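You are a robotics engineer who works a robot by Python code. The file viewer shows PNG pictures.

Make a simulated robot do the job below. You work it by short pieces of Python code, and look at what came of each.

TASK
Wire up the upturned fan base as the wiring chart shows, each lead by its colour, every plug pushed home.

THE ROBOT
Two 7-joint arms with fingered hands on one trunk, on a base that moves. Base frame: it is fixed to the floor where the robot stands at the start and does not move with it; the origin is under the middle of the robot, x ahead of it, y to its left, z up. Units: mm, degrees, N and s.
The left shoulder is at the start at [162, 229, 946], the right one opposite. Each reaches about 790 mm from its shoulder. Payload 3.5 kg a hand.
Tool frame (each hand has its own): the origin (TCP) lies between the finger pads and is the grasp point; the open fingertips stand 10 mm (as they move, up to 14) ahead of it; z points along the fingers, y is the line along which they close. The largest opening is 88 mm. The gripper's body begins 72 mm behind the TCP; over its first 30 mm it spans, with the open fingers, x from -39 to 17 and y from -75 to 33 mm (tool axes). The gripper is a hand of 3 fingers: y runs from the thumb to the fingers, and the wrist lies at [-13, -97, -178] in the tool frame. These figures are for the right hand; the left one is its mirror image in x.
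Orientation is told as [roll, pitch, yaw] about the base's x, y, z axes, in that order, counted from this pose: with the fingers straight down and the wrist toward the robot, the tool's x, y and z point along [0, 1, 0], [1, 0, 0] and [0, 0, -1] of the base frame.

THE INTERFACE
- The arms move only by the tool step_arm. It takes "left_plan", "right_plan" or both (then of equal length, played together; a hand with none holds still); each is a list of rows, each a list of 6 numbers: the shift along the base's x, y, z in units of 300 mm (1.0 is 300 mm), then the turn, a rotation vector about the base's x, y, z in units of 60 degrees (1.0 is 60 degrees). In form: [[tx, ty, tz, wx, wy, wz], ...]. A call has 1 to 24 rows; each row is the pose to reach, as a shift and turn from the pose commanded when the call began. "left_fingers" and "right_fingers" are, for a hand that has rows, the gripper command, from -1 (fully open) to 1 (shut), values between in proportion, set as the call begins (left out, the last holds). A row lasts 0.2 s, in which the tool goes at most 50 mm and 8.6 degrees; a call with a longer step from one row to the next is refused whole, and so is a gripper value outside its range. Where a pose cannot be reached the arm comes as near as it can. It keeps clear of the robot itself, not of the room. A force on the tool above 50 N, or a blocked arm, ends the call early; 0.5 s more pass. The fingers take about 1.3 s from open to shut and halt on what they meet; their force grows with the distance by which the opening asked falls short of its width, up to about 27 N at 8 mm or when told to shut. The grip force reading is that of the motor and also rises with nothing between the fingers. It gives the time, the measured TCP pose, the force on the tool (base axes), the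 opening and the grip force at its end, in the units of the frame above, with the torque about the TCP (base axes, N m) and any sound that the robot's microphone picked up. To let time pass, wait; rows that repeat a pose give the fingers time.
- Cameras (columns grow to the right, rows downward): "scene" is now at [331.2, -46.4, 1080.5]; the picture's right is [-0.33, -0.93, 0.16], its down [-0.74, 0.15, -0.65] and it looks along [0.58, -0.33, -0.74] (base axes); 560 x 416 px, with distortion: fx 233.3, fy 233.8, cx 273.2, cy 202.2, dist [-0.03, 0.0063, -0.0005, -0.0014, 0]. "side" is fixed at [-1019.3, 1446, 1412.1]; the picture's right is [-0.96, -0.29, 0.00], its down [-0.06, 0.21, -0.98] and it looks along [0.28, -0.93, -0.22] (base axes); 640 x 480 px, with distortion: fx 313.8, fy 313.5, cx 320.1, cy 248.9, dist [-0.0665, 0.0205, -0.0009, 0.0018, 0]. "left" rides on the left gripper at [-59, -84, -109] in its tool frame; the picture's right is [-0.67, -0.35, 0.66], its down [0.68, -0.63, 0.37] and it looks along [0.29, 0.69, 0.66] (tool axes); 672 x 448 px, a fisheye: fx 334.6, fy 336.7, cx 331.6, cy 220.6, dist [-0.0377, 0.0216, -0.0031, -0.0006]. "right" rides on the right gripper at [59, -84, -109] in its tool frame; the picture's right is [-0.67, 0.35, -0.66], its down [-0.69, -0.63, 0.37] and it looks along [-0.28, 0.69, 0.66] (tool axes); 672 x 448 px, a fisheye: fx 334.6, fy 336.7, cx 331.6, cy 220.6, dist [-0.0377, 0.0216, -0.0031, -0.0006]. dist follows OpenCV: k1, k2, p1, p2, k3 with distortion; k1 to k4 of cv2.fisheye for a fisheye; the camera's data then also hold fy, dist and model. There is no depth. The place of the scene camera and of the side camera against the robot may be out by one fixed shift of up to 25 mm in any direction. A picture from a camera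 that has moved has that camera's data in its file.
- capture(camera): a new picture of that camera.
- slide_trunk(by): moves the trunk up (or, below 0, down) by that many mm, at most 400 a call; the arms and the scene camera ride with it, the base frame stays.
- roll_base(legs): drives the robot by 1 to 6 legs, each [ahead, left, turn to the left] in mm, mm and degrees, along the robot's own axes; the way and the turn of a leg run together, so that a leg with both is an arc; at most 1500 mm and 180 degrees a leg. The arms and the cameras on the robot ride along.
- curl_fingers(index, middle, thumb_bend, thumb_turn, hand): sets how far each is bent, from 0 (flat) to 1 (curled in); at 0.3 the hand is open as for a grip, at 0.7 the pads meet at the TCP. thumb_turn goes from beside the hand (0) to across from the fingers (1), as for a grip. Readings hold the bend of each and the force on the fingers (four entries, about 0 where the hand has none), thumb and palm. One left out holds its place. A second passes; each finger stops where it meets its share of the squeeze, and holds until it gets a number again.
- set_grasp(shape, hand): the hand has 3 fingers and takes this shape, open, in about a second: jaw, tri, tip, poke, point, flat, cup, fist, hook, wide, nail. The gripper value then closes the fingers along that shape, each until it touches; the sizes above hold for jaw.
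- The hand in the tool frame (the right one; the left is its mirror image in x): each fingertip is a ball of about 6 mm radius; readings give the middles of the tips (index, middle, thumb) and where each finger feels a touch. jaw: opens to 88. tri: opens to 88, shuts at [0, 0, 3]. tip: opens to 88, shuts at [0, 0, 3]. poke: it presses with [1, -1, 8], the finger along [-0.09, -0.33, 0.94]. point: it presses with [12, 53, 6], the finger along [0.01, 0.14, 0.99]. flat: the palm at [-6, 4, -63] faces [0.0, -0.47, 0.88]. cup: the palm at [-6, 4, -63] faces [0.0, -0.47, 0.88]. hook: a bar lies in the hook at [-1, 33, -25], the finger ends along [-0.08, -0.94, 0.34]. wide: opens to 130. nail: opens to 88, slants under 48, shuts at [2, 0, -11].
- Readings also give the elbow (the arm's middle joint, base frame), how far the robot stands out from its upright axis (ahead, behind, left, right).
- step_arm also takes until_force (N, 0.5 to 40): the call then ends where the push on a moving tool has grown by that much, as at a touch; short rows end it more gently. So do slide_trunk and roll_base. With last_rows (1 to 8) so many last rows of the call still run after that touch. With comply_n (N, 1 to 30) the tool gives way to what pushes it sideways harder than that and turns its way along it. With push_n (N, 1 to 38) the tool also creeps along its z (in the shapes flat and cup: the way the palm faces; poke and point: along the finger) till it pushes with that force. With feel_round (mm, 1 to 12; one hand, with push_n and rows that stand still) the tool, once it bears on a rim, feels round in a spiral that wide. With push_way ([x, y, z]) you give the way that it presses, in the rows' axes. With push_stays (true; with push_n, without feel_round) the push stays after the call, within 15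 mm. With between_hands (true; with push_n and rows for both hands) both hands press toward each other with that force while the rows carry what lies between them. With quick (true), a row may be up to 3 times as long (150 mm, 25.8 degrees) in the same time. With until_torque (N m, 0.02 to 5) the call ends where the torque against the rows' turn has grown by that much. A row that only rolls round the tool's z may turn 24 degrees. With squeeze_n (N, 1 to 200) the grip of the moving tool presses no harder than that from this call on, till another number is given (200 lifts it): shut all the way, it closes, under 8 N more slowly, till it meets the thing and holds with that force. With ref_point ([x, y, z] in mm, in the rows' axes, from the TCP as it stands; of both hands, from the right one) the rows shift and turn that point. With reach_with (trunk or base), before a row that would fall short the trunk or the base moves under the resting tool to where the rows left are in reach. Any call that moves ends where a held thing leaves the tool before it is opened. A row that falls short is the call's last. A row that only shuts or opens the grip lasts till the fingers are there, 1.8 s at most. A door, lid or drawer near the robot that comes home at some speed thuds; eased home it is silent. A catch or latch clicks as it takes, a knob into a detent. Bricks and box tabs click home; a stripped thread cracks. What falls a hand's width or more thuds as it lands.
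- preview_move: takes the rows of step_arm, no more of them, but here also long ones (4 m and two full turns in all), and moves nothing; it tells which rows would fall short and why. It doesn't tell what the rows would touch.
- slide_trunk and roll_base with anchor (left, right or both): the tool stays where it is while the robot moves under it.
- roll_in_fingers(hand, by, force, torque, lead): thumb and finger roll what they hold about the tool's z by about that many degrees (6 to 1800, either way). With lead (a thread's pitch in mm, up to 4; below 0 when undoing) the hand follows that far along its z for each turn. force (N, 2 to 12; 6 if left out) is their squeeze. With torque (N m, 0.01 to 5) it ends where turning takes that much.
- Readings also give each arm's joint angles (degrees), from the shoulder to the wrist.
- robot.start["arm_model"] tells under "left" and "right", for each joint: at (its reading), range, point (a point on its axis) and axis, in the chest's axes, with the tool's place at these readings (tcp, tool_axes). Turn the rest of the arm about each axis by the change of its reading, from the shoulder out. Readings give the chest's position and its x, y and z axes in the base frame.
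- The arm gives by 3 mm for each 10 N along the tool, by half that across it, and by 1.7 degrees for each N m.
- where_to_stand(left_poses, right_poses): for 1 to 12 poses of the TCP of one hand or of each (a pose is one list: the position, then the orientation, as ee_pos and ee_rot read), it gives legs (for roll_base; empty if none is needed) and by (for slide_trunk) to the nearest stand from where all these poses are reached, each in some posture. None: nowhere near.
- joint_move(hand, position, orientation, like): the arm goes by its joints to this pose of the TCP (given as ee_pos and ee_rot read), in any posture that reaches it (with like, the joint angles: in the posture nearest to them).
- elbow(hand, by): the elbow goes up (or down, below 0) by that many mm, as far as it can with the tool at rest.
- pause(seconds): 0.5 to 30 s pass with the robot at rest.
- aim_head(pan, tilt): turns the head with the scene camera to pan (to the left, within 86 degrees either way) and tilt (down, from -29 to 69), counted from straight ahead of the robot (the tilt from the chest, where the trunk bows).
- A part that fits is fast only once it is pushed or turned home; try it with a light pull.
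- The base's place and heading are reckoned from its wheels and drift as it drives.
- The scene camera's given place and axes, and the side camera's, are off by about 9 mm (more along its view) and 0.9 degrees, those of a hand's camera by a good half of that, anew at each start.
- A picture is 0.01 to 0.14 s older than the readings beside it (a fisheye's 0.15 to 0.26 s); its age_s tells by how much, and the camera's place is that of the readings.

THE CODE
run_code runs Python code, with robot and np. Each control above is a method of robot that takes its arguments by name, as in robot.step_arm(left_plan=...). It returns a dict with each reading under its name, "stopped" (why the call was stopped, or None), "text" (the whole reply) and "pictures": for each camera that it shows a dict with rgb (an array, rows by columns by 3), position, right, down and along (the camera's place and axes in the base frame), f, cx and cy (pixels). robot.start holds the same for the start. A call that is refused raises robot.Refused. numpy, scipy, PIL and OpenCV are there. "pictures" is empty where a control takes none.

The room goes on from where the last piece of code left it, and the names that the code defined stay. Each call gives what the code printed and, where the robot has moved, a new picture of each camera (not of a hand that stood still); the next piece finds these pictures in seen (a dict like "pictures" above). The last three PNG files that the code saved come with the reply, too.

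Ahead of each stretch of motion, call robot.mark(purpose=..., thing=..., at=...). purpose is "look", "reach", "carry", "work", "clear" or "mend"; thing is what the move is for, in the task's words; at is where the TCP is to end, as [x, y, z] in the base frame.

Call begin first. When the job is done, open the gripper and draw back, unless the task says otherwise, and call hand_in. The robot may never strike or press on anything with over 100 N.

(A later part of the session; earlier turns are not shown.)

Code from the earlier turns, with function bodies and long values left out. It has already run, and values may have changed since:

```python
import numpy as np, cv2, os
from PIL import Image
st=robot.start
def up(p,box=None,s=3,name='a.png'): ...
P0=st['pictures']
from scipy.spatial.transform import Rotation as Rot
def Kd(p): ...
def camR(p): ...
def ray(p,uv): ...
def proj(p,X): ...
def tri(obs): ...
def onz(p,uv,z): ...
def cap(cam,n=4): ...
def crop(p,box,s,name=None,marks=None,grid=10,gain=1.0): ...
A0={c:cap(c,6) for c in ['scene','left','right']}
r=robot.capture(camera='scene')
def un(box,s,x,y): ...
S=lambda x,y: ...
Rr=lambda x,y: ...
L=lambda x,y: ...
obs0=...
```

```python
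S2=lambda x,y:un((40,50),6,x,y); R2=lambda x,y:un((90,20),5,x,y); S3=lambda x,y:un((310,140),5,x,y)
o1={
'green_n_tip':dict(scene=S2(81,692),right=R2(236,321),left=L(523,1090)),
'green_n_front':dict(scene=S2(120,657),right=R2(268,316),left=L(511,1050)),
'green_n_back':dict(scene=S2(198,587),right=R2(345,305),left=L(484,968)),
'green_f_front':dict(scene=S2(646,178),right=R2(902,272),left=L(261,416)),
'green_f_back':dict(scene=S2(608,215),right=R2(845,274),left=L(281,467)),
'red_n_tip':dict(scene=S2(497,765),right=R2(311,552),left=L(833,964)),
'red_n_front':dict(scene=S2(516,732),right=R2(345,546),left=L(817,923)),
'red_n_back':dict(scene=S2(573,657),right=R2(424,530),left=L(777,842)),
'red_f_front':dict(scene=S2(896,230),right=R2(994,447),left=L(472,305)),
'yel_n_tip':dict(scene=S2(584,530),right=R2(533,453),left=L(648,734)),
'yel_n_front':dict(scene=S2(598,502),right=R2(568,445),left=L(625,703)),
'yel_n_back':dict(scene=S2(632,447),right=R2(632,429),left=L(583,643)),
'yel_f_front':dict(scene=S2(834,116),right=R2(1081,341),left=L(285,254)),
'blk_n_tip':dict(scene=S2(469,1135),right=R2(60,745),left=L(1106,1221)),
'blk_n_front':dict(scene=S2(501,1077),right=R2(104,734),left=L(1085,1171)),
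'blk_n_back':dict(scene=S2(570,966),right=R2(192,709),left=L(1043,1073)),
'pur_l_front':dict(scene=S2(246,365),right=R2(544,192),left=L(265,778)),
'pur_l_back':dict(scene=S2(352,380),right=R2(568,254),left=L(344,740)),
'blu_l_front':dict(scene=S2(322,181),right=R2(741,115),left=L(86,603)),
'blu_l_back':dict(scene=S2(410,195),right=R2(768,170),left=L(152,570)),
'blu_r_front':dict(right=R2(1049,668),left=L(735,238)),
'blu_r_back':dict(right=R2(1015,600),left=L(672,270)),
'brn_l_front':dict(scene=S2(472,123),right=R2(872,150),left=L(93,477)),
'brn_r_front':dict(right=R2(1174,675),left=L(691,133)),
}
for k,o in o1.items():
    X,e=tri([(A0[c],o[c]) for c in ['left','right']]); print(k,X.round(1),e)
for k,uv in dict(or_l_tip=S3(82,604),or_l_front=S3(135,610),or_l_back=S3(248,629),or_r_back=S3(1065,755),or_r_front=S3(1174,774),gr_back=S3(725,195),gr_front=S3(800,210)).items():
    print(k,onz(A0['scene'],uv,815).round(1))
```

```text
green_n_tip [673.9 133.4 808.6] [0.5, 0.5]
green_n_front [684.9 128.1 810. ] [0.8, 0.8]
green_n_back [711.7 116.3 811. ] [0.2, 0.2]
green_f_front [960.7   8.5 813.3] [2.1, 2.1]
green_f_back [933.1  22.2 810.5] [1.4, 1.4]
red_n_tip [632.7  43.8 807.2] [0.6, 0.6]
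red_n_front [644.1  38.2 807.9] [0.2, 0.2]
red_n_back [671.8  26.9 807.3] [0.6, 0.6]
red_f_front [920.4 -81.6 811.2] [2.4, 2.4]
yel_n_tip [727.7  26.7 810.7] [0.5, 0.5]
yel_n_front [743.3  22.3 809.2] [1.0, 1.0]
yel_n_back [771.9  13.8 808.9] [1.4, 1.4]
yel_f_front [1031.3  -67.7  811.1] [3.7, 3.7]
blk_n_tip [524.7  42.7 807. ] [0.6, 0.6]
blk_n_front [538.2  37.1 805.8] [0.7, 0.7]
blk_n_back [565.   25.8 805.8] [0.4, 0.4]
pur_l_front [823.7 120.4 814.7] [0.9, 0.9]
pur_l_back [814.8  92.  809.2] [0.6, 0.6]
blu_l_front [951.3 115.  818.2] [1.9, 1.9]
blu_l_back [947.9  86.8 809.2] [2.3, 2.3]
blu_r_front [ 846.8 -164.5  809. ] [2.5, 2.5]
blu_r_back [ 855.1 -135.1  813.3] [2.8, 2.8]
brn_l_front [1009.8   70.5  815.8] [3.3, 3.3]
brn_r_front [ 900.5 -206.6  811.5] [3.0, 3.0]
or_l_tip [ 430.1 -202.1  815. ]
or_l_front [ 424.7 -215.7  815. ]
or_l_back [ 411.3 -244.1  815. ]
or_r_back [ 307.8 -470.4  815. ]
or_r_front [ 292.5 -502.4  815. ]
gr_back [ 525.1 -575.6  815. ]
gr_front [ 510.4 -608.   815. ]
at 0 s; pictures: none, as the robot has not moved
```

```python
import time
A0['side']=cap('side',4)
crop(A0['side'],(50,170,330,450),5,'a.png',gain=1.3)
crop(A0['left'],(100,130,430,400),4,'b.png',gain=1.3)
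crop(A0['left'],(420,50,550,170),10,'c.png',gain=1.2)
AM=st['arm_model']
def fk(hand,q):
    m=AM[hand]; R=np.eye(3); t=np.zeros(3); pts=[];axs=[]
    for i in range(7):
        a=np.array(m['axis'][i]);a=a/np.linalg.norm(a); p=np.array(m['point'][i])
        pts.append(R@p+t); axs.append(R@a)
        Ri=Rot.from_rotvec(a*np.radians(q[i]-m['at'][i])).as_matrix()
        t=t+R@(p-Ri@p); R=R@Ri
    return R@np.array(m['tcp'])+t, R@np.array(m['tool_axes']).T, np.array(pts),np.array(axs)
for h in ['left','right']:
    p,R,pts,axs=fk(h,np.zeros(7)); print(h,p.round(1),R.round(2),pts.round(1),axs.round(2),sep='\n')
C=np.array(st['chest axes']).T; c0=np.array(st['chest position'])
for h in ['left','right']:
    p,R,pts,axs=fk(h,st[h+'_joint angles']); print(C@p+c0,(C@R).round(3),(pts@C.T+c0).round(1))
```

```text
left
[   9.4  227.8 -787.6]
[[ 0.   0.8 -0.6]
 [ 1.  -0.   0. ]
 [-0.  -0.6 -0.8]]
[[ 3.530e+01  1.729e+02 -2.000e-01]
 [ 3.530e+01  2.403e+02 -2.000e-01]
 [ 3.570e+01  2.403e+02 -9.050e+01]
 [ 6.550e+01  2.403e+02 -3.012e+02]
 [ 3.710e+01  2.404e+02 -3.929e+02]
 [ 3.800e+01  2.404e+02 -5.872e+02]
 [ 3.830e+01  2.405e+02 -6.421e+02]]
[[ 0.   -0.96 -0.3 ]
 [ 1.   -0.    0.  ]
 [-0.   -0.    1.  ]
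 [-0.   -1.   -0.  ]
 [-0.   -0.    1.  ]
 [-0.   -0.87  0.5 ]
 [-0.    0.    1.  ]]
right
[   9.5 -227.7 -787.8]
[[-0.   0.8 -0.6]
 [ 1.   0.  -0. ]
 [-0.  -0.6 -0.8]]
[[ 3.530e+01 -1.731e+02 -3.000e-01]
 [ 3.530e+01 -2.405e+02 -4.000e-01]
 [ 3.580e+01 -2.406e+02 -9.080e+01]
 [ 6.570e+01 -2.405e+02 -3.014e+02]
 [ 3.730e+01 -2.405e+02 -3.929e+02]
 [ 3.820e+01 -2.405e+02 -5.874e+02]
 [ 3.850e+01 -2.404e+02 -6.424e+02]]
[[-0.   -0.96  0.3 ]
 [-1.   -0.   -0.  ]
 [ 0.    0.   -1.  ]
 [ 0.   -1.   -0.  ]
 [ 0.    0.   -1.  ]
 [ 0.   -0.87 -0.5 ]
 [ 0.    0.   -1.  ]]
[ 521.94488957  215.16627386 1130.66469848] [[ 0.     1.     0.005]
 [ 1.    -0.     0.001]
 [ 0.001  0.005 -1.   ]] [[ 136.7  172.6  919. ]
 [ 160.7  228.9  947.3]
 [ 206.3  291.9  993.2]
 [ 322.2  418.5 1118.8]
 [ 365.   370.4 1190. ]
 [ 424.1  227.8 1307.9]
 [ 457.5  227.8 1264.2]]
[ 406.73094817 -173.4637657  1135.96768322] [[-0.001  1.     0.002]
 [ 1.     0.001 -0.001]
 [-0.001  0.002 -1.   ]] [[ 136.7 -173.4  918.9]
 [ 156.9 -229.1  951. ]
 [ 193.  -292.5 1004.4]
 [ 282.3 -420.1 1149.2]
 [ 299.5 -354.5 1216.9]
 [ 309.5 -186.1 1313.6]
 [ 342.7 -186.1 1269.7]]
at 0 s; pictures: a.png, b.png, c.png
```

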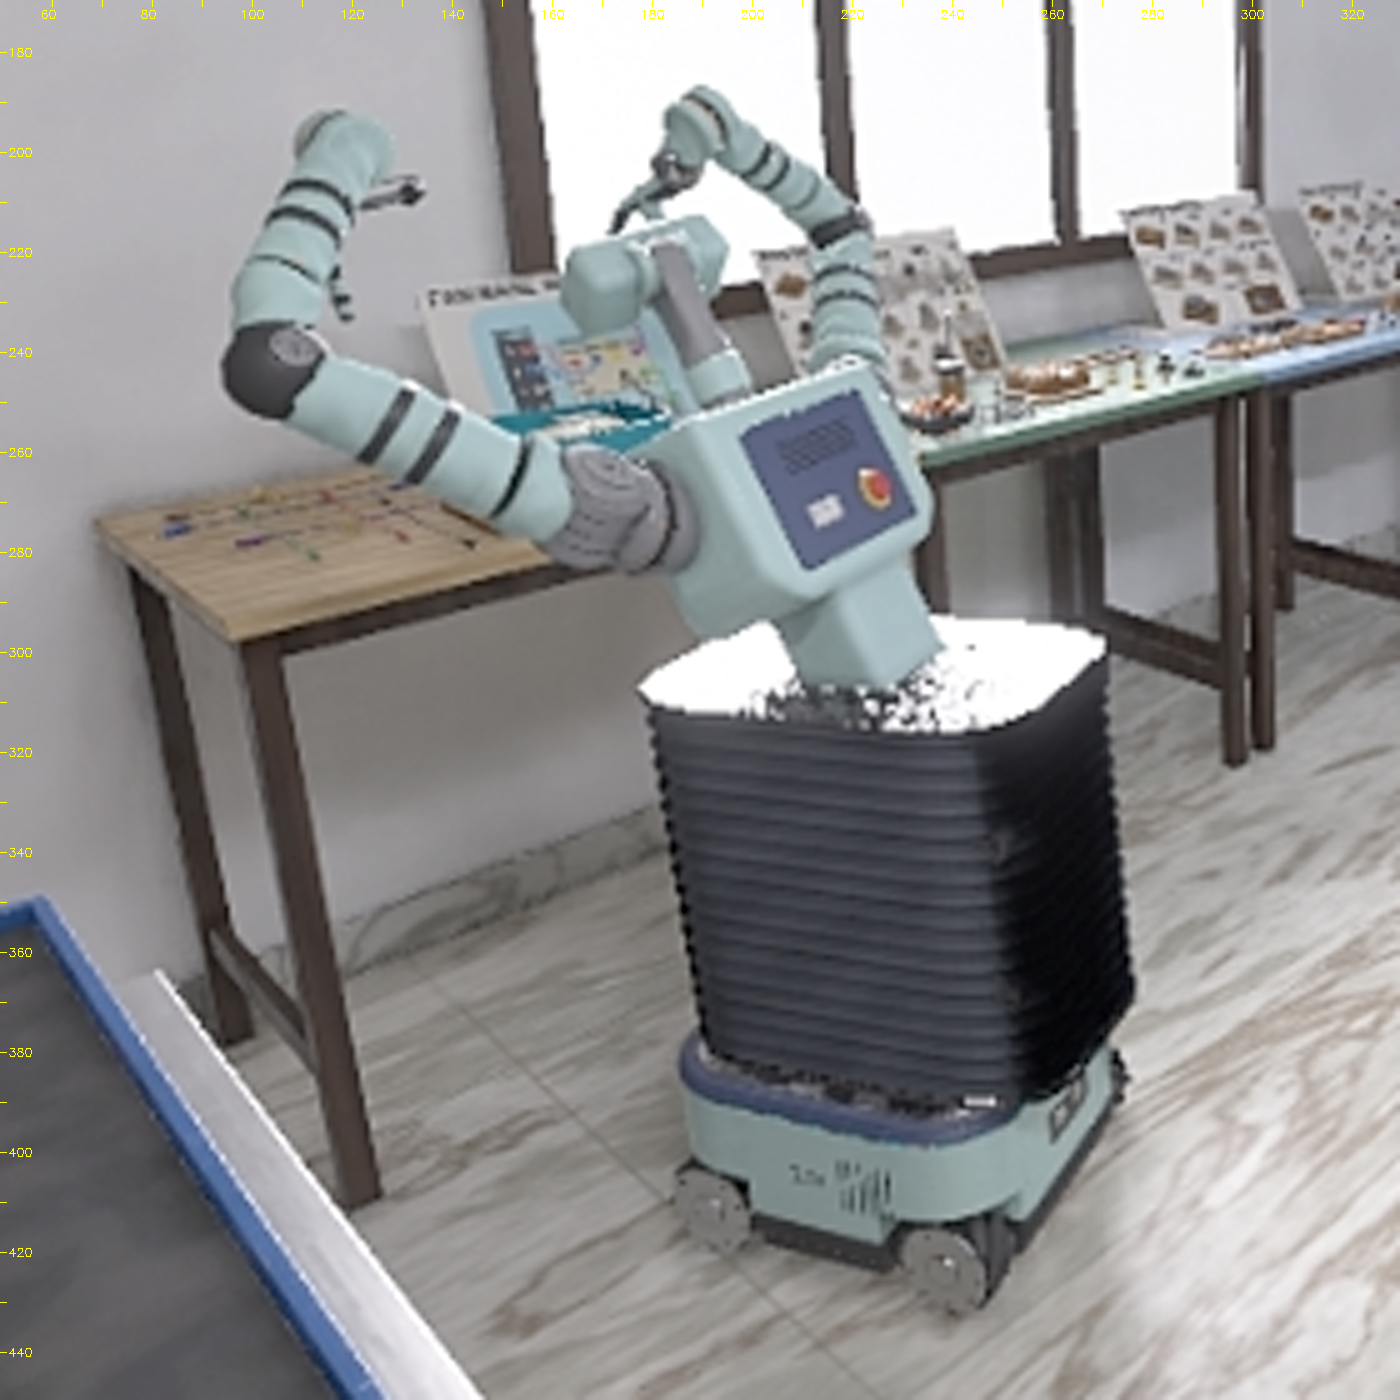

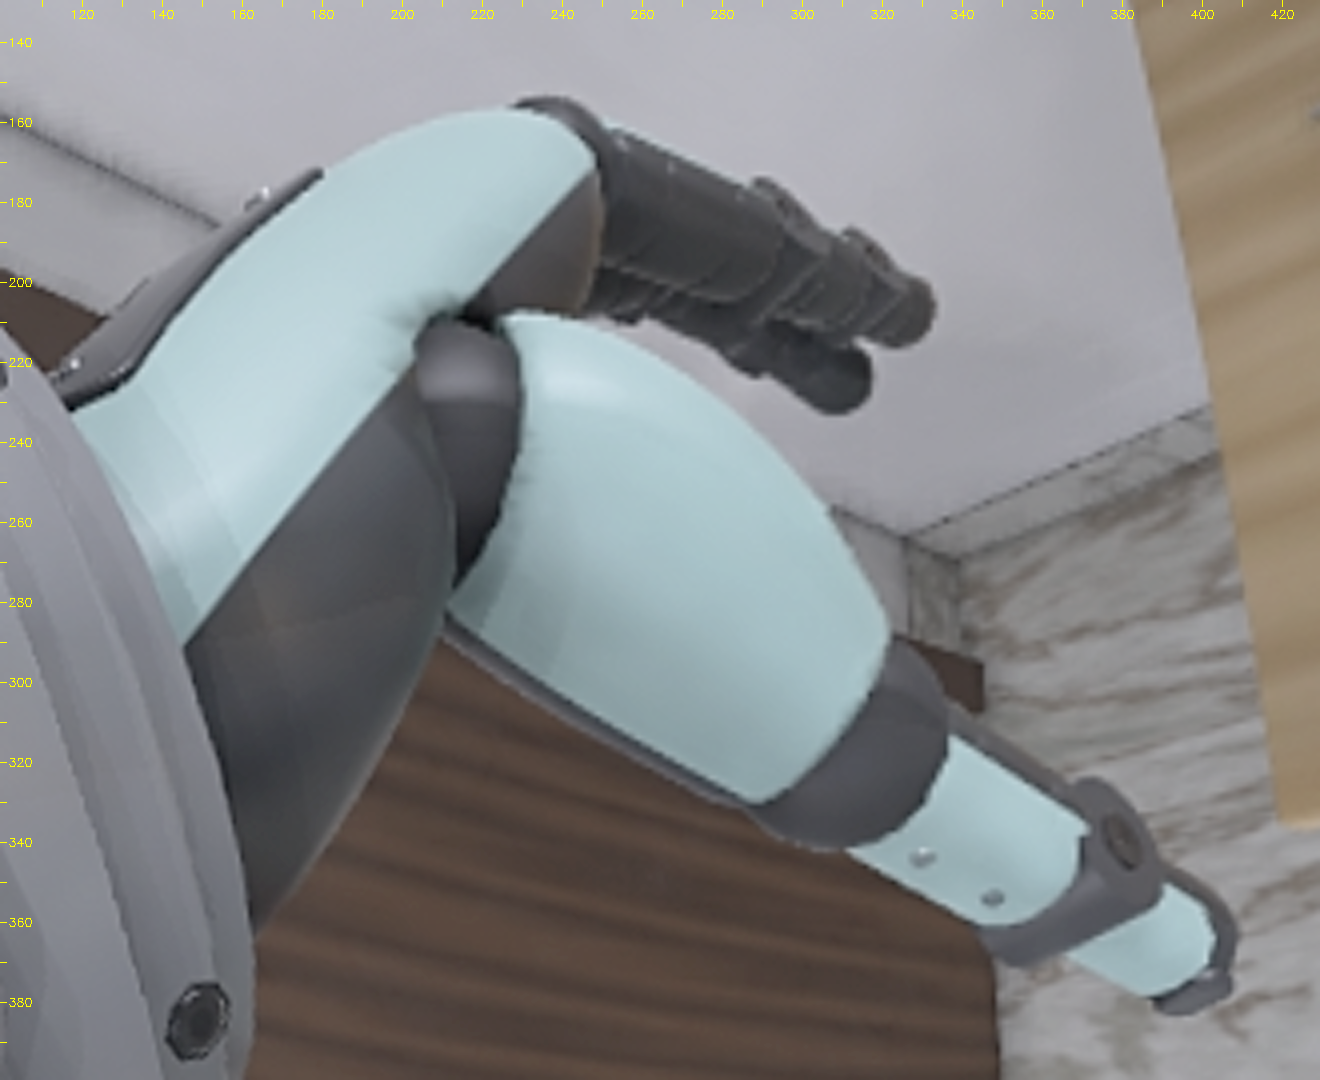

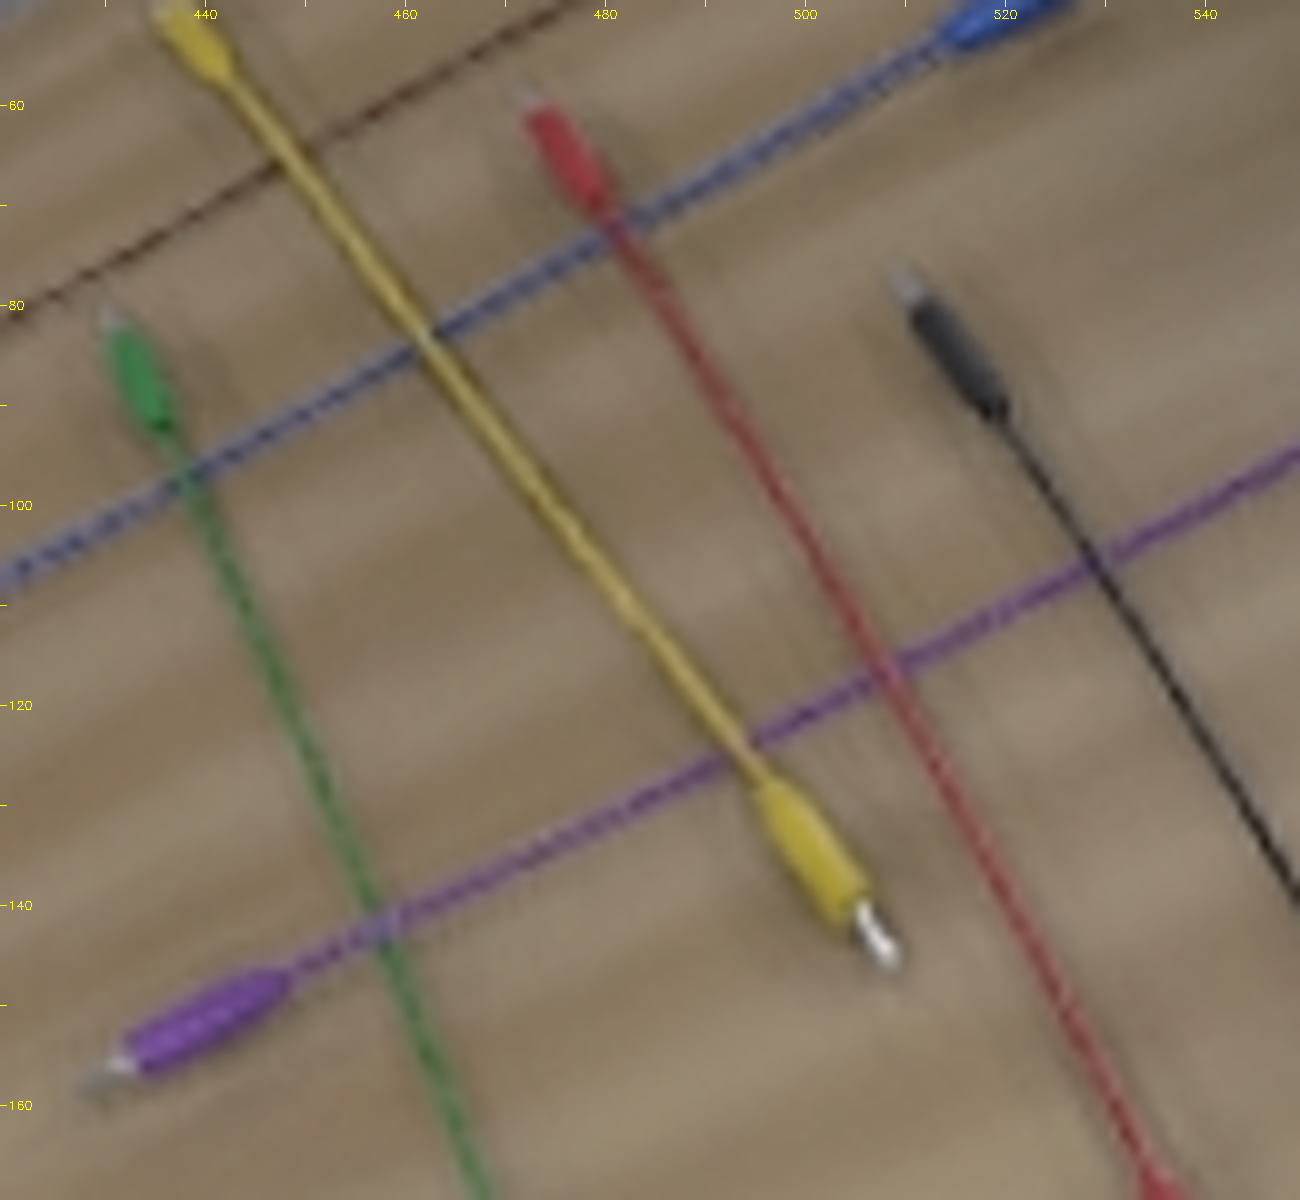

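```python
from scipy.optimize import least_squares
# table frame
th=np.radians(-23.0); U=np.array([np.cos(th),np.sin(th),0]); V=np.array([-np.sin(th),np.cos(th),0]); Z=np.array([0,0,1.])
TW=np.stack([U,V,Z],1)
uvz=lambda X: np.array(X)@TW
xyz=lambda a: TW@np.array(a,float)
for n,uv in dict(edge1=(419,335),edge2=(560,287),edge3=(660,243),far_left=(372,84),left_mid=(395,200),chart_back=(522,10),chart_side=(559,45),plate_fl=(558,107),plate_nl=(617,209)).items():
    print(n,uvz(onz(A0['left'],uv,803)).round(0))
for n,uv in dict(e1=(80,200),e2=(165,367),e3=(215,440),corner=(53,42),chart_br=(395,373),right_edge=(385,440),right_edge2=(440,360),grey_tip=(389,419),grey_back=(381,403),or_tip=(187,340),or_front=(191,349)).items():
    print(n,uvz(onz(A0['right'],uv,803 if n[:2] not in('gr','or') else 808)).round(0))
# chart corners
print('chart TL',uvz(tri([(A0['right'],(431,108)),(A0['side'],(133.5,228))])[0]).round(0))
for k,o in obs0.items():
    print(k,uvz(onz(A0['right'],o['right'],898 if k[:3] not in('pos','scr') else (907 if k[:3]=='pos' else 813))).round(1))
for k,o in o1.items():
    print(k,uvz(onz(A0['left'],o['left'],808)).round(1))
for z in (600,650,700,750):
    print(z,[onz(A0['side'],uv,z).round(0) for uv in [(177,308),(245,316),(270,298)]])
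r=robot.preview_move(left_plan=[[0.3,0,-0.5,0,0,0]])
print(r.keys()); print(r['text'])
```

```text
edge1 [437. 523. 803.]
edge2 [438. 315. 803.]
edge3 [435. 165. 803.]
far_left [1004.  516.  803.]
left_mid [670. 525. 803.]
chart_back [958. 123. 803.]
chart_side [812. 123. 803.]
plate_fl [689. 203. 803.]
plate_nl [500. 203. 803.]
e1 [421. 210. 803.]
e2 [431. -33. 803.]
e3 [ 430. -152.  803.]
corner [430. 522. 803.]
chart_br [ 791. -303.  803.]
right_edge [ 676. -387.  803.]
right_edge2 [ 949. -396.  803.]
grey_tip [ 709. -358.  808.]
grey_back [ 713. -316.  808.]
or_tip [477. -18. 808.]
or_front [475. -31. 808.]
chart TL [ 905.  116. 1073.]
SW3 [633.9 141.5 898. ]
SW2 [607.5 141.1 898. ]
SW1 [581.2 140.8 898. ]
SWL [555.2 140.8 898. ]
HIGH [607.8  88.  898. ]
MID [608.3  61.9 898. ]
RUN [608.6  35.6 898. ]
AUX [608.7   9.4 898. ]
LOW [581.9  87.9 898. ]
COM [582.   35.4 898. ]
ME [582.4   9.2 898. ]
A [654.5  36.  898. ]
B [654.6   9.8 898. ]
OUT [535.7 101.6 898. ]
IN [535.7  75.3 898. ]
L [536.1  38.  898. ]
N [536.3  11.8 898. ]
E [536.4 -13.9 898. ]
post_fl [675.  172.2 907. ]
post_nl [512.3 170.9 907. ]
post_fr [665.8 -33.1 907. ]
post_nr [524.6 -34.  907. ]
scr_nl [510.4 193.  813. ]
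scr_nr [513.2 -49.9 813. ]
green_n_tip [569.1 386.2 808. ]
green_n_front [582.5 385.9 808. ]
green_n_back [611.3 385.6 808. ]
green_f_front [884.3 383.7 808. ]
green_f_back [850.9 385.3 808. ]
red_n_tip [564.2 287.6 808. ]
red_n_front [577.7 286.9 808. ]
red_n_back [606.7 287.3 808. ]
red_f_front [879.4 284.4 808. ]
yel_n_tip [660.7 308.8 808. ]
yel_n_front [675.2 311.  808. ]
yel_n_back [704.1 314.3 808. ]
yel_f_front [973.8 340.7 808. ]
blk_n_tip [466.7 244.5 808. ]
blk_n_front [480.9 244.8 808. ]
blk_n_back [509.6 244.9 808. ]
pur_l_front [715.8 434.4 808. ]
pur_l_back [714.4 403.3 808. ]
blu_l_front [839.5 480.9 808. ]
blu_l_back [836.5 450.1 808. ]
blu_r_front [841.1 179.7 808. ]
blu_r_back [841.7 209.  808. ]
brn_l_front [906.8 461.3 808. ]
brn_r_front [909.3 161.3 808. ]
600 [array([399., -68., 600.]), array([-83., -98., 600.]), array([-101., -411.,  600.])]
650 [array([311.,  25., 650.]), array([-141.,   -3.,  650.]), array([-157., -297.,  650.])]
700 [array([224., 118., 700.]), array([-198.,   92.,  700.]), array([-214., -182.,  700.])]
750 [array([137., 211., 750.]), array([-256.,  187.,  750.]), array([-270.,  -68.,  750.])]
dict_keys(['stopped', 'text', 'every row is in reach', 'left fingertips at the last pose, as now bent (base frame)', 'pictures'])
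every row is in reach
left fingertips at the last pose, as now bent (base frame): [[666.0, 211.0, 975.0], [667.0, 225.0, 974.0], [567.0, 216.0, 976.0]]
at 0 s; pictures: scene, side
```

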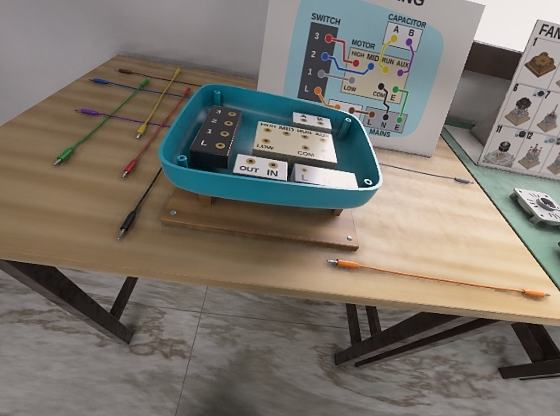

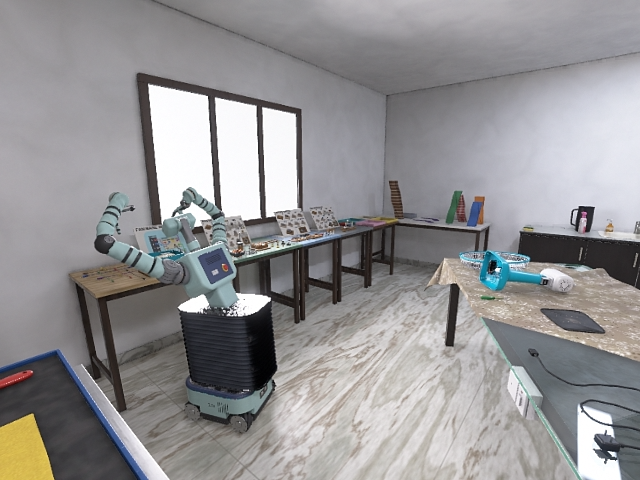

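```python
CS={'right':1,'left':-1}
R_ref=np.array([[0,1,0],[1,0,0],[0,0,-1.]]).T
def R_of(rpy): return Rot.from_euler('xyz',rpy,degrees=True).as_matrix()@R_ref
def rpy_of(R): return Rot.from_matrix(R@R_ref.T).as_euler('xyz',degrees=True)
def hdir(deg): # horizontal direction in the table frame: 0 = away, 90 = left
    return U*np.cos(np.radians(deg))+V*np.sin(np.radians(deg))
def R_pick(hand,p,a=45,s=1):
    a=np.radians(a); z=p*np.cos(a)-Z*np.sin(a); x=s*CS[hand]*(p*np.sin(a)+Z*np.cos(a)); return np.stack([x,np.cross(z,x),z],1)
def R_ins(hand,h,a=45,s=1):
    a=np.radians(a); z=-h*np.sin(a)-Z*np.cos(a); x=s*CS[hand]*(h*np.cos(a)-Z*np.sin(a)); return np.stack([x,np.cross(z,x),z],1)
LIM=np.array(AM['left']['range'])
def chest(u0,v0,head,cx=107,cz=935,bow=26.06):
    Rz=Rot.from_euler('z',-23+head,degrees=True).as_matrix()
    return xyz([u0,v0,0])+Rz@np.array([cx,0,cz]), Rz@Rot.from_euler('y',bow,degrees=True).as_matrix()
def ik(hand,p,R,ch,q0,it=60,null=0.0):
    c0,C=ch; pt=C.T@(p-c0); Rt=C.T@R; q=np.array(q0,float)
    mid=LIM.mean(1); half=(LIM[:,1]-LIM[:,0])/2
    for i in range(it):
        pp,RR,pts,axs=fk(hand,q)
        e=np.r_[(pt-pp)/300,Rot.from_matrix(Rt@RR.T).as_rotvec()]
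        J=np.r_[np.cross(axs,pp-pts).T/300,axs.T]
        if np.linalg.norm(e)<1e-3 and (null==0 or i>8): break
        Jp=J.T@np.linalg.inv(J@J.T+1e-4*np.eye(6))
        dq=Jp@e
        if null:
            g=-((q-mid)/half)**7; dq+=(np.eye(7)-Jp@J)@g*null
        n=np.abs(dq).max()
        if n>.35: dq*=.35/n
        q=np.clip(q+np.degrees(dq),LIM[:,0],LIM[:,1])
    pp,RR,pts,axs=fk(hand,q)
    err=np.linalg.norm(pt-pp)+300*np.linalg.norm(Rot.from_matrix(Rt@RR.T).as_rotvec())
    return q,err,pts@C.T+c0
rng=np.random.default_rng(0)
def sols(hand,p,R,ch,n=40,show=True):
    out=[]
    for i in range(n):
        q,e,pts=ik(hand,p,R,ch,rng.uniform(LIM[:,0]*.9,LIM[:,1]*.9),it=50)
        if e<1.5: out.append((q,uvz(pts[3])))
    out.sort(key=lambda t:(np.sign(t[0][5]),t[1][2]))
    if show:
        last=None
        for q,el in out:
            if last is None or np.abs(q-last).max()>25: print('   ',q.round(0),'elbow',el.round(0)); last=q
    return out
chB=chest(150,130,0); chU=chest(150,130,0,0,1120,0)
t0=time.time()
for name,hand,p,R,ch in [
 ('L pick red bowed','left',xyz([593,287,810]),R_pick('left',-U),chB),
 ('L pick red upright','left',xyz([593,287,810]),R_pick('left',-U),chU),
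 ('L pick yellow bowed','left',xyz([690,312,810]),R_pick('left',-U),chB),
 ('L ins SW3 upright','left',xyz([633,141,920]),R_ins('left',-U),chU),
 ('R ins HIGH upright','right',xyz([608,88,920]),R_ins('right',-U),chU),
 ('L pick brown bowed','left',xyz([909,177,810]),R_pick('left',-V),chB),
 ]:
    print(name); sols(hand,p,R,ch)
print(time.time()-t0)
```

```text
L pick red bowed
    [ 149.   -5.  143.  102.  -40. -164.  -52.] elbow [ 547.  197. 1050.]
    [ 137.   72. -124.  102. -164.  -87.  -29.] elbow [ 527.  545. 1054.]
    [  65.   38.   -5.  101. -138.  164.  107.] elbow [527. 493. 753.]
    [ 75.  63. -35. 102. -85. 116. 126.] elbow [523. 572. 854.]
    [-66. 144.  88.  92. -53.  98. 108.] elbow [507. 557. 987.]
    [150.  -4. 144. 102.  -6. 161. -17.] elbow [ 547.  200. 1053.]
    [ 148.   65. -141.  102.  -23.   86.   89.] elbow [ 530.  512. 1092.]
L pick red upright
    [  48.   17.  -11.   45.  150. -164.   22.] elbow [443. 414. 952.]
    [  53.   28.  -43.   46.  155. -132.   -4.] elbow [454. 451. 985.]
    [  75.   34. -107.   46. -164. -106.  -36.] elbow [ 489.  449. 1072.]
    [  83.   29. -133.   46. -141. -104.  -47.] elbow [ 500.  421. 1098.]
    [  53.   27.  -41.   45. -125.  134.   78.] elbow [454. 450. 982.]
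    [ 62.  34. -70.  46. -89. 117.  83.] elbow [ 469.  464. 1023.]
    [ 80.  -7. 122.  46.  32. 164.   5.] elbow [ 484.  290. 1045.]
    [ 87.  -0. 147.  45.  30. 139.  25.] elbow [ 496.  306. 1077.]
    [  85.   27. -139.   45.  -21.  105.   65.] elbow [ 502.  413. 1102.]
L pick yellow bowed
    [ 129.   60. -121.   71. -150. -111.  -24.] elbow [ 571.  500. 1026.]
    [  81.   45.  -22.   70. -137.  164.   84.] elbow [569. 497. 830.]
    [109.  64. -84.  71. -66. 118.  96.] elbow [567. 531. 960.]
    [ 126.   62. -116.   71.  -46.  111.   86.] elbow [ 570.  507. 1016.]
L ins SW3 upright
    [  25.    1.  -19.  117.   56. -100.  -35.] elbow [343. 356. 859.]
    [ 49.  38. -51. 119.  56. -69.  -5.] elbow [430. 502. 982.]
    [ 113.   40. -125.  119.    6.  -37.   80.] elbow [ 473.  426. 1268.]
    [ 129.   24. -145.  118.  -13.  -44.  123.] elbow [ 450.  328. 1319.]
    [ 22. -11. -12. 117. 164. 107.  68.] elbow [319. 299. 855.]
    [  46.   36.  -48.  119. -163.   72.  133.] elbow [425. 497. 970.]
    [  72.   49.  -78.  119. -161.   52.  169.] elbow [ 464.  517. 1097.]
    [ 115.   38. -128.  119.  164.   37. -113.] elbow [ 471.  415. 1277.]
    [ 130.   21. -147.  118.  141.   46.  -76.] elbow [ 445.  314. 1322.]
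R ins HIGH upright
    [  16.  -23.   -3.  125.   53. -119.  -53.] elbow [281.  14. 860.]
    [ 31.  29. -33. 126.  60. -85. -17.] elbow [ 373. -224.  906.]
    [ 88.  56. -99. 127.  30. -44.  38.] elbow [ 458. -267. 1176.]
    [ 111.   48. -125.  127.    6.  -40.   76.] elbow [ 463. -205. 1263.]
    [ 18.  -9. -11. 125. 164. 113.  64.] elbow [301. -54. 844.]
    [  64.   54.  -72.  127. -163.   55.  164.] elbow [ 438. -290. 1079.]
    [ 112.   47. -126.  127.  164.   40. -123.] elbow [ 463. -200. 1267.]
    [ 125.   35. -142.  126.  146.   46.  -94.] elbow [ 454. -127. 1314.]
L pick brown bowed
    [ 82.   6.  18.  75.  57. -99.  58.] elbow [570. 322. 772.]
    [ 106.  -17.   73.   76.   19. -104.   26.] elbow [558. 200. 852.]
    [ 93.  48. -49.  75.  89. -54.  73.] elbow [588. 484. 876.]
    [124. -17. 105.  76.  -3. -95.   6.] elbow [557. 179. 924.]
    [108.  55. -77.  76. 100. -35.  71.] elbow [589. 492. 944.]
    [129. -15. 115.  76. -11. -91.  -0.] elbow [558. 179. 948.]
    [ 123.   55. -103.   76.  118.  -20.   61.] elbow [ 589.  477. 1001.]
    [  81.   28.  -12.   75. -152.   81. -157.] elbow [580. 417. 793.]
    [107. -17.  75.  76. 132. 104. 140.] elbow [558. 197. 857.]
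    [ 111.   55.  -83.   76.  -93.   32. -126.] elbow [590. 491. 957.]
    [143.  -5. 143.  75. 105.  75. 119.] elbow [ 562.  203. 1018.]
    [ 137.   48. -131.   75.    8.   10.  172.] elbow [ 586.  436. 1053.]
5.966755151748657
at 0 s; pictures: none, as the robot has not moved
```

```python
from scipy.spatial.transform import Slerp
def interp(p0,R0,p1,R1,n):
    s=Slerp([0,1],Rot.from_matrix([R0,R1])); return [(p0+(p1-p0)*t,s(t).as_matrix()) for t in np.linspace(0,1,n+1)[1:]]
def simpath(hand,q0,keys,verbose=False,n=8):
    q=np.array(q0,float); worst=0; marg=999; elz=9999; out=[]
    for (p0,R0,c0),(p1,R1,c1) in zip(keys[:-1],keys[1:]):
        for (p,R),ch in zip(interp(p0,R0,p1,R1,n),interp(c0[0],c0[1],c1[0],c1[1],n)):
            q2,e,pts=ik(hand,p,R,ch,q,it=14,null=0.25)
            worst=max(worst,e); q=q2
            marg=min(marg,np.min(np.minimum(q-LIM[:,0],LIM[:,1]-q))); elz=min(elz,pts[3][2])
        out.append((q.round(0),uvz(pts[3]).round(0),round(e,1)))
    return worst,marg,elz,out
for v0 in (130,200):
  chB=chest(150,v0,0); chU=chest(150,v0,0,0,1120,0)
  for plug in ([593,287,810],[690,312,810]):
    keys=[(xyz(plug),R_pick('left',-U),chB),(xyz([600,287,1150]),R_ins('left',-U),chU),(xyz([633,141,920]),R_ins('left',-U),chU)]
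    ss=sols('left',keys[0][0],keys[0][1],chB,n=24,show=False); last=None
    print('v0',v0,plug)
    for q,el in ss:
        if last is not None and np.abs(q-last).max()<35: continue
        last=q
        w,m,ez,out=simpath('left',q,keys)
        print('  ',q.round(0),el.round(0),'-> err %.0f marg %.0f'%(w,m),out[0][0],out[1][0],out[1][1])
```

```text
v0 130 [593, 287, 810]
   [ 149.   -5.  143.  102.  -40. -164.  -52.] [ 547.  197. 1050.] -> err 468 marg 0 [ 150.  -21.  134.  126.  -21. -130. -120.] [ 140.  -23.  147.  136.   16. -110. -137.] [ 371.  136. 1261.]
   [109.  77. -85. 103. -54.  94. 115.] [523. 579. 979.] -> err 0 marg 2 [106.  89. -80. 127. -90.  44. 131.] [  49.   38.  -52.  119. -162.   69.  138.] [432. 504. 987.]
   [ 142.   70. -131.  102.  -31.   86.   96.] [ 528.  534. 1069.] -> err 0 marg 2 [112.  90. -88. 127. -88.  42. 131.] [  49.   38.  -52.  119. -162.   69.  138.] [432. 504. 987.]
v0 130 [690, 312, 810]
   [ 114.   64.  -93.   71. -164. -115.   -9.] [567. 526. 976.] -> err 191 marg 0 [ 170.   68. -147.  128. -156.  -13. -124.] [  92.   49. -101.  120. -164.   41. -160.] [ 476.  490. 1186.]
   [  81.   45.  -22.   70. -137.  164.   84.] [569. 497. 830.] -> err 0 marg 2 [  65.   74.  -28.  126. -111.   74.  125.] [  49.   38.  -52.  119. -162.   69.  137.] [431. 504. 986.]
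   [102.  63. -72.  71. -75. 122.  99.] [566. 534. 937.] -> err 0 marg 2 [ 93.  88. -65. 127. -95.  50. 130.] [  49.   38.  -52.  119. -162.   69.  138.] [432. 504. 987.]
v0 200 [593, 287, 810]
   [ 153.   50. -147.  101. -139.  -81.  -49.] [ 551.  506. 1117.] -> err 75 marg 0 [ 162.   58. -147.  125. -139.   -5. -134.] [  99.   35. -104.  112. -164.   44. -152.] [ 497.  484. 1201.]
   [  70.   30.  -11.  100. -131.  149.  124.] [546. 519. 750.] -> err 32 marg 0 [  74.   60.  -34.  125. -126.   83.  133.] [  59.   30.  -61.  111. -164.   69.  148.] [ 468.  517. 1008.]
   [ 85.  57. -45. 101. -80. 104. 136.] [556. 606. 865.] -> err 32 marg 0 [  84.   69.  -48.  126. -117.   69.  140.] [  59.   30.  -61.  111. -164.   69.  148.] [ 468.  517. 1008.]
   [120.  67. -97. 102. -43.  81. 120.] [ 557.  603. 1003.] -> err 32 marg 0 [ 116.   77.  -89.  127. -102.   42.  151.] [  59.   30.  -61.  111. -164.   69.  148.] [ 468.  517. 1008.]
v0 200 [690, 312, 810]
   [ 119.   57.  -99.   72. -164. -105.  -13.] [587. 557. 989.] -> err 73 marg 0 [ 162.   58. -147.  125. -139.   -5. -134.] [  99.   35. -104.  112. -164.   44. -152.] [ 497.  484. 1201.]
   [ 139.   46. -140.   71. -135. -103.  -35.] [ 586.  498. 1059.] -> err 73 marg 0 [ 162.   58. -147.  125. -139.   -5. -134.] [  99.   35. -104.  112. -164.   44. -152.] [ 497.  484. 1201.]
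   [  83.   33.  -16.   71. -147.  164.   91.] [583. 510. 809.] -> err 32 marg 0 [  75.   62.  -36.  125. -124.   81.  134.] [  59.   30.  -61.  111. -164.   69.  148.] [ 468.  517. 1008.]
at 0 s; pictures: none, as the robot has not moved
```

```python
def best(hand,p,R,ch,q0,minel=880):
    # trace self-motion from q0's branch, return best margin
    q,e,pts=ik(hand,p,R,ch,q0,it=60,null=0.25)
    if e>2: return None
    bestv=(-1,q,pts[3])
    for sg in (1,-1):
        qq=q.copy(); prev=None
        for i in range(25):
            pp,RR,pt,axs=fk(hand,qq); J=np.r_[np.cross(axs,pp-pt).T/300,axs.T]; n=np.linalg.svd(J)[2][-1]
            if prev is None: n=n*sg*np.sign(n[2])
            elif n@prev<0: n=-n
            prev=n
            qq,e,pts=ik(hand,p,R,ch,np.clip(qq+n*8,LIM[:,0],LIM[:,1]),it=4)
            if e>2: break
            m=np.min(np.minimum(qq-LIM[:,0],LIM[:,1]-qq))
            if m>bestv[0] and pts[3][2]>minel: bestv=(m,qq.copy(),pts[3])
    return bestv
def pb(name,b): print('  ',name, None if b is None else (round(b[0]),b[1].round(0),uvz(b[2]).round(0)))
qP=[109,77,-85,103,-54,94,115]; qI=[49,38,-52,119,-150,69,138]; qN=[49,38,-51,119,56,-69,-5]
for v0 in (60,130):
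    chB=chest(145,v0,0); chU=chest(145,v0,0,0,1150,0); print('v0',v0)
    for nm,pl in dict(red=[593,287,810],yel=[690,312,810],grn=[597,386,810],blk=[495,245,810]).items():
        pb('pick '+nm,best('left',xyz(pl),R_pick('left',-U),chB,qP))
    pb('R pick purple',best('right',xyz([715,419,810]),R_pick('right',V),chB,[108,55,-77,76,100,-35,71]))
    for h in (180,160,140):
        for nm,pl in dict(SW3=[633,141,920],COM=[582,35,920]).items():
            pb(f'L ins+ {nm} {h}',best('left',xyz(pl),R_ins('left',hdir(h)),chU,qI))
    for nm,pl in dict(HIGH=[608,88,920],E=[536,-14,920]).items():
        pb(f'R ins- {nm}',best('right',xyz(pl),R_ins('right',hdir(180)),chU,qN))
```

```text
v0 60
   pick red (46, array([ 82.,  79., -51.,  98., -74., 116., 109.]), array([486., 540., 919.]))
   pick yel (38, array([ 118.,   68., -104.,   65.,  -63.,  126.,   77.]), array([551., 469., 990.]))
   pick grn (41, array([ 116.,   90., -102.,   88.,  -68.,  123.,   78.]), array([ 462.,  546., 1002.]))
   pick blk (21, array([ 61.,  79., -28., 123., -71., 102., 132.]), array([448., 560., 882.]))
   R pick purple (20, array([133.,  -3., -92.,  54.,  72., -48., 139.]), array([551.,   9., 977.]))
   L ins+ SW3 180 (11, array([  44.,   52.,  -53.,  120., -153.,   53.,  139.]), array([ 390.,  495., 1034.]))
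   L ins+ COM 180 None
   L ins+ SW3 160 (33, array([  31.,   38.,  -28.,  111., -129.,   71.,   82.]), array([359., 457., 957.]))
   L ins+ COM 160 (21, array([  54.,   42.,  -63.,  118., -143.,   48.,  130.]), array([ 434.,  444., 1041.]))
   L ins+ SW3 140 (45, array([  34.,   34.,  -24.,   99., -117.,   87.,   49.]), array([379., 440., 962.]))
   L ins+ COM 140 (36, array([  38.,   28.,  -37.,  108., -125.,   76.,   71.]), array([396., 402., 955.]))
   R ins- HIGH (28, array([ 27.,   8., -33., 116.,  48., -88., -26.]), array([ 345., -196.,  893.]))
   R ins- E (5, array([ 13.,  27., -29., 139.,  57., -89., -24.]), array([ 281., -301.,  890.]))
v0 130
   pick red (43, array([ 82.,  68., -46., 101., -77., 110., 124.]), array([520., 578., 888.]))
   pick yel (48, array([115.,  63., -94.,  69., -60., 116.,  92.]), array([565., 521., 978.]))
   pick grn (48, array([ 98.,  85., -75.,  96., -67., 115.,  98.]), array([478., 613., 966.]))
   pick blk (19, array([ 80.,  73., -47., 125., -67.,  87., 144.]), array([501., 597., 895.]))
   R pick purple (33, array([113.,  10., -69.,  78.,  57., -70., 138.]), array([596.,  -2., 909.]))
   L ins+ SW3 180 (1, array([  55.,   43.,  -64.,  116., -163.,   57.,  151.]), array([ 436.,  514., 1045.]))
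   L ins+ COM 180 None
   L ins+ SW3 160 (35, array([  47.,   41.,  -51.,  109., -129.,   52.,  106.]), array([ 416.,  519., 1015.]))
   L ins+ COM 160 (14, array([  63.,   32.,  -71.,  110., -150.,   48.,  142.]), array([ 469.,  451., 1056.]))
   L ins+ SW3 140 (47, array([  42.,   32.,  -36.,   97., -114.,   75.,   61.]), array([410., 487., 980.]))
   L ins+ COM 140 (42, array([  53.,   28.,  -56.,  102., -119.,   56.,   88.]), array([ 447.,  447., 1008.]))
   R ins- HIGH (22, array([ 21.,  16., -25., 122.,  57., -89., -32.]), array([ 323., -170.,  887.]))
   R ins- E (4, array([  4.,  28., -12., 140.,  71., -90., -37.]), array([ 232., -248.,  885.]))
at 0 s; pictures: none, as the robot has not moved
```

```python
cur=dict(st)
LOG=[]
def upd(r):
    global cur
    for k,v in r.items():
        if k!='pictures': cur[k]=v
    return r
def pose(hand): return np.array(cur[hand+'_ee_pos'],float),R_of(cur[hand+'_ee_rot'])
def brief(r=None,hands=('left','right')):
    r=r or cur
    if r.get('stopped'): print('STOPPED:',r['stopped'])
    for h in hands:
        if h+'_ee_pos' in cur:
            print(h,'uvz',uvz(cur[h+'_ee_pos']).round(1),'rot',cur[h+'_ee_rot'],'F',uvz(cur[h+'_force']).round(1),'w',cur[h+'_grip_width'],'gf',cur[h+'_grip_force'],'q',np.round(cur[h+'_joint angles']),'el',uvz(cur[h+'_elbow']).round(0))
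tgt=xyz([145,110,0])[:2]-np.array(cur['robot x, y, heading'][:2])
t=np.radians(-23); c,s_=np.cos(-t/2),np.sin(-t/2)
al=np.array([[c,-s_],[s_,c]])@tgt/(np.sin(t/2)/(t/2)); print(al)
robot.mark(purpose='reach',thing='red lead',at=list(map(float,xyz([593,287,812]))))
r=upd(robot.roll_base(legs=[[float(al[0]),float(al[1]),-23]]))
print(r['text'])
```

```text
[167.11576147  80.74496165]
time_s: 2.2
left_ee_pos: [745.7, 40.9, 1125.3]
left_ee_rot: [0.0, 0.1, -22.8]
left_force: [0.5, 0.3, 0.8]
left_ft_torque: [-0.03, 0.01, -0.03]
left_grip_width: 87.9
left_grip_force: 0.1
left_shape: jaw
left_bend: [0.3, 0.3, 0.3, 0.97]
left_finger forces: [0.0, 0.1, 0.0, 0.1, 0.0, 0.0]
left_fingertips: [[-4.9, 48.9, 1.3], [9.0, 49.9, 2.8], [0.6, -49.5, 0.7]]
left_joint angles: [152.2, 77.3, -66.8, 92.8, 148.9, -137.1, 102.2]
left_elbow: [633.5, 308.4, 1117.2]
right_ee_pos: [488.9, -273.4, 1133.2]
right_ee_rot: [0.0, 0.1, -22.6]
right_force: [0.3, 0.0, 0.5]
right_ft_torque: [0.02, 0.0, 0.04]
right_grip_width: 87.4
right_grip_force: 0.2
right_shape: jaw
right_bend: [0.3, 0.3, 0.3, 0.97]
right_finger forces: [0.1, 0.0, 0.0, 0.0, 0.0, 0.0]
right_fingertips: [[5.1, 49.1, 2.1], [-8.6, 50.0, 3.2], [0.1, -50.2, 0.6]]
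right_joint angles: [167.7, 78.6, -70.6, 106.9, -125.7, 145.2, -169.5]
right_elbow: [272.9, -453.3, 1147.8]
trunk travel left (down, up): [-39.0, 415.0]
robot x, y, heading: [175.6, 45.1, -22.8]
stands out: [591.0, 248.0, 490.0, 489.0]
chest position: [272.0, 4.6, 934.6]
chest axes: [[0.8289, -0.3467, -0.4389], [0.3858, 0.9226, -0.0001], [0.405, -0.1692, 0.8985]]
head pan, tilt: [-21.5, 24.1]
at 2 s; pictures: scene, right, left, side
```

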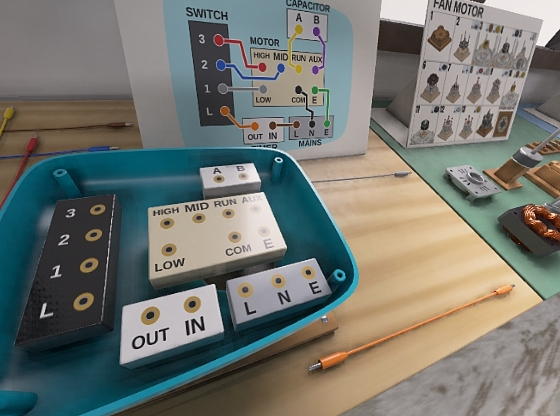

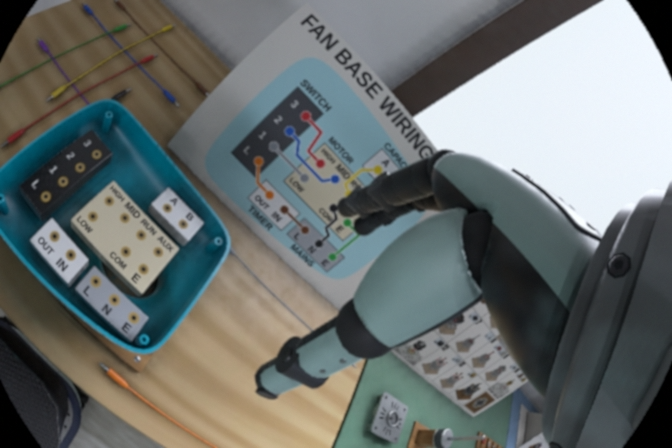

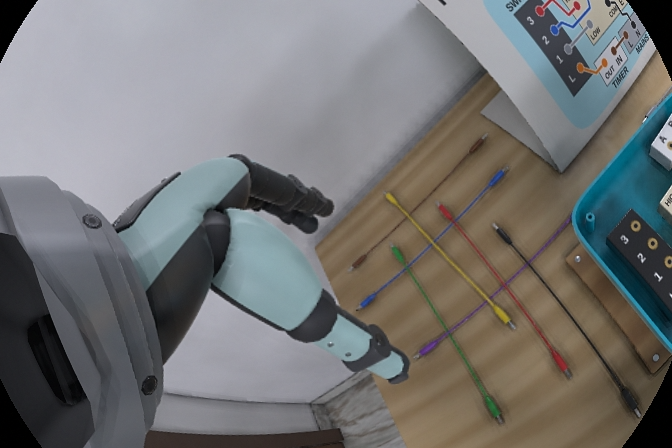

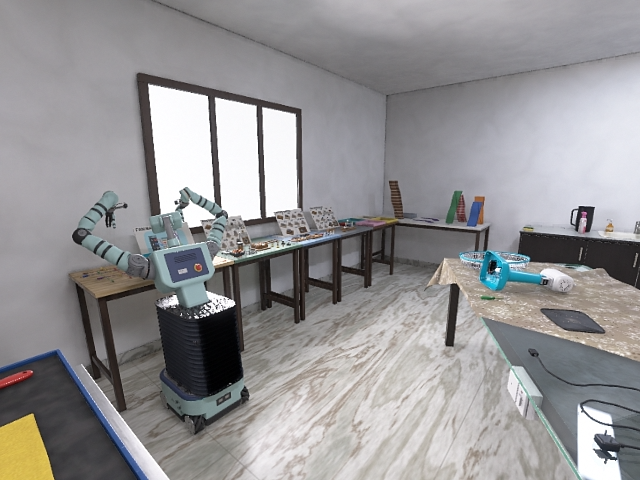

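```python
A1={c:cap(c,6) for c in ['scene','left','right']}
def rect(p,uc,vc,z,hu,hv,res):
    us=uc+np.arange(hu,-hu-1e-6,-res); vs=vc+np.arange(hv,-hv-1e-6,-res)
    G=np.stack(np.meshgrid(us,vs,indexing='ij'),-1).reshape(-1,2)
    X=np.c_[G,np.full(len(G),z)]@TW.T
    uv=proj(p,X).reshape(len(us),len(vs),2).astype(np.float32)
    return cv2.remap(p['rgb'],uv[...,0],uv[...,1],cv2.INTER_CUBIC),us,vs
a,_,_=rect(A1['scene'],595,70,898,110,130,0.35); b,_,_=rect(A1['right'],595,70,898,110,130,0.35)
Image.fromarray(np.hstack([a,b])).save('a.png')
crop(A1['right'],(160,0,450,310),4,'b.png')
```

```text
at 2 s; pictures: a.png, b.png
```

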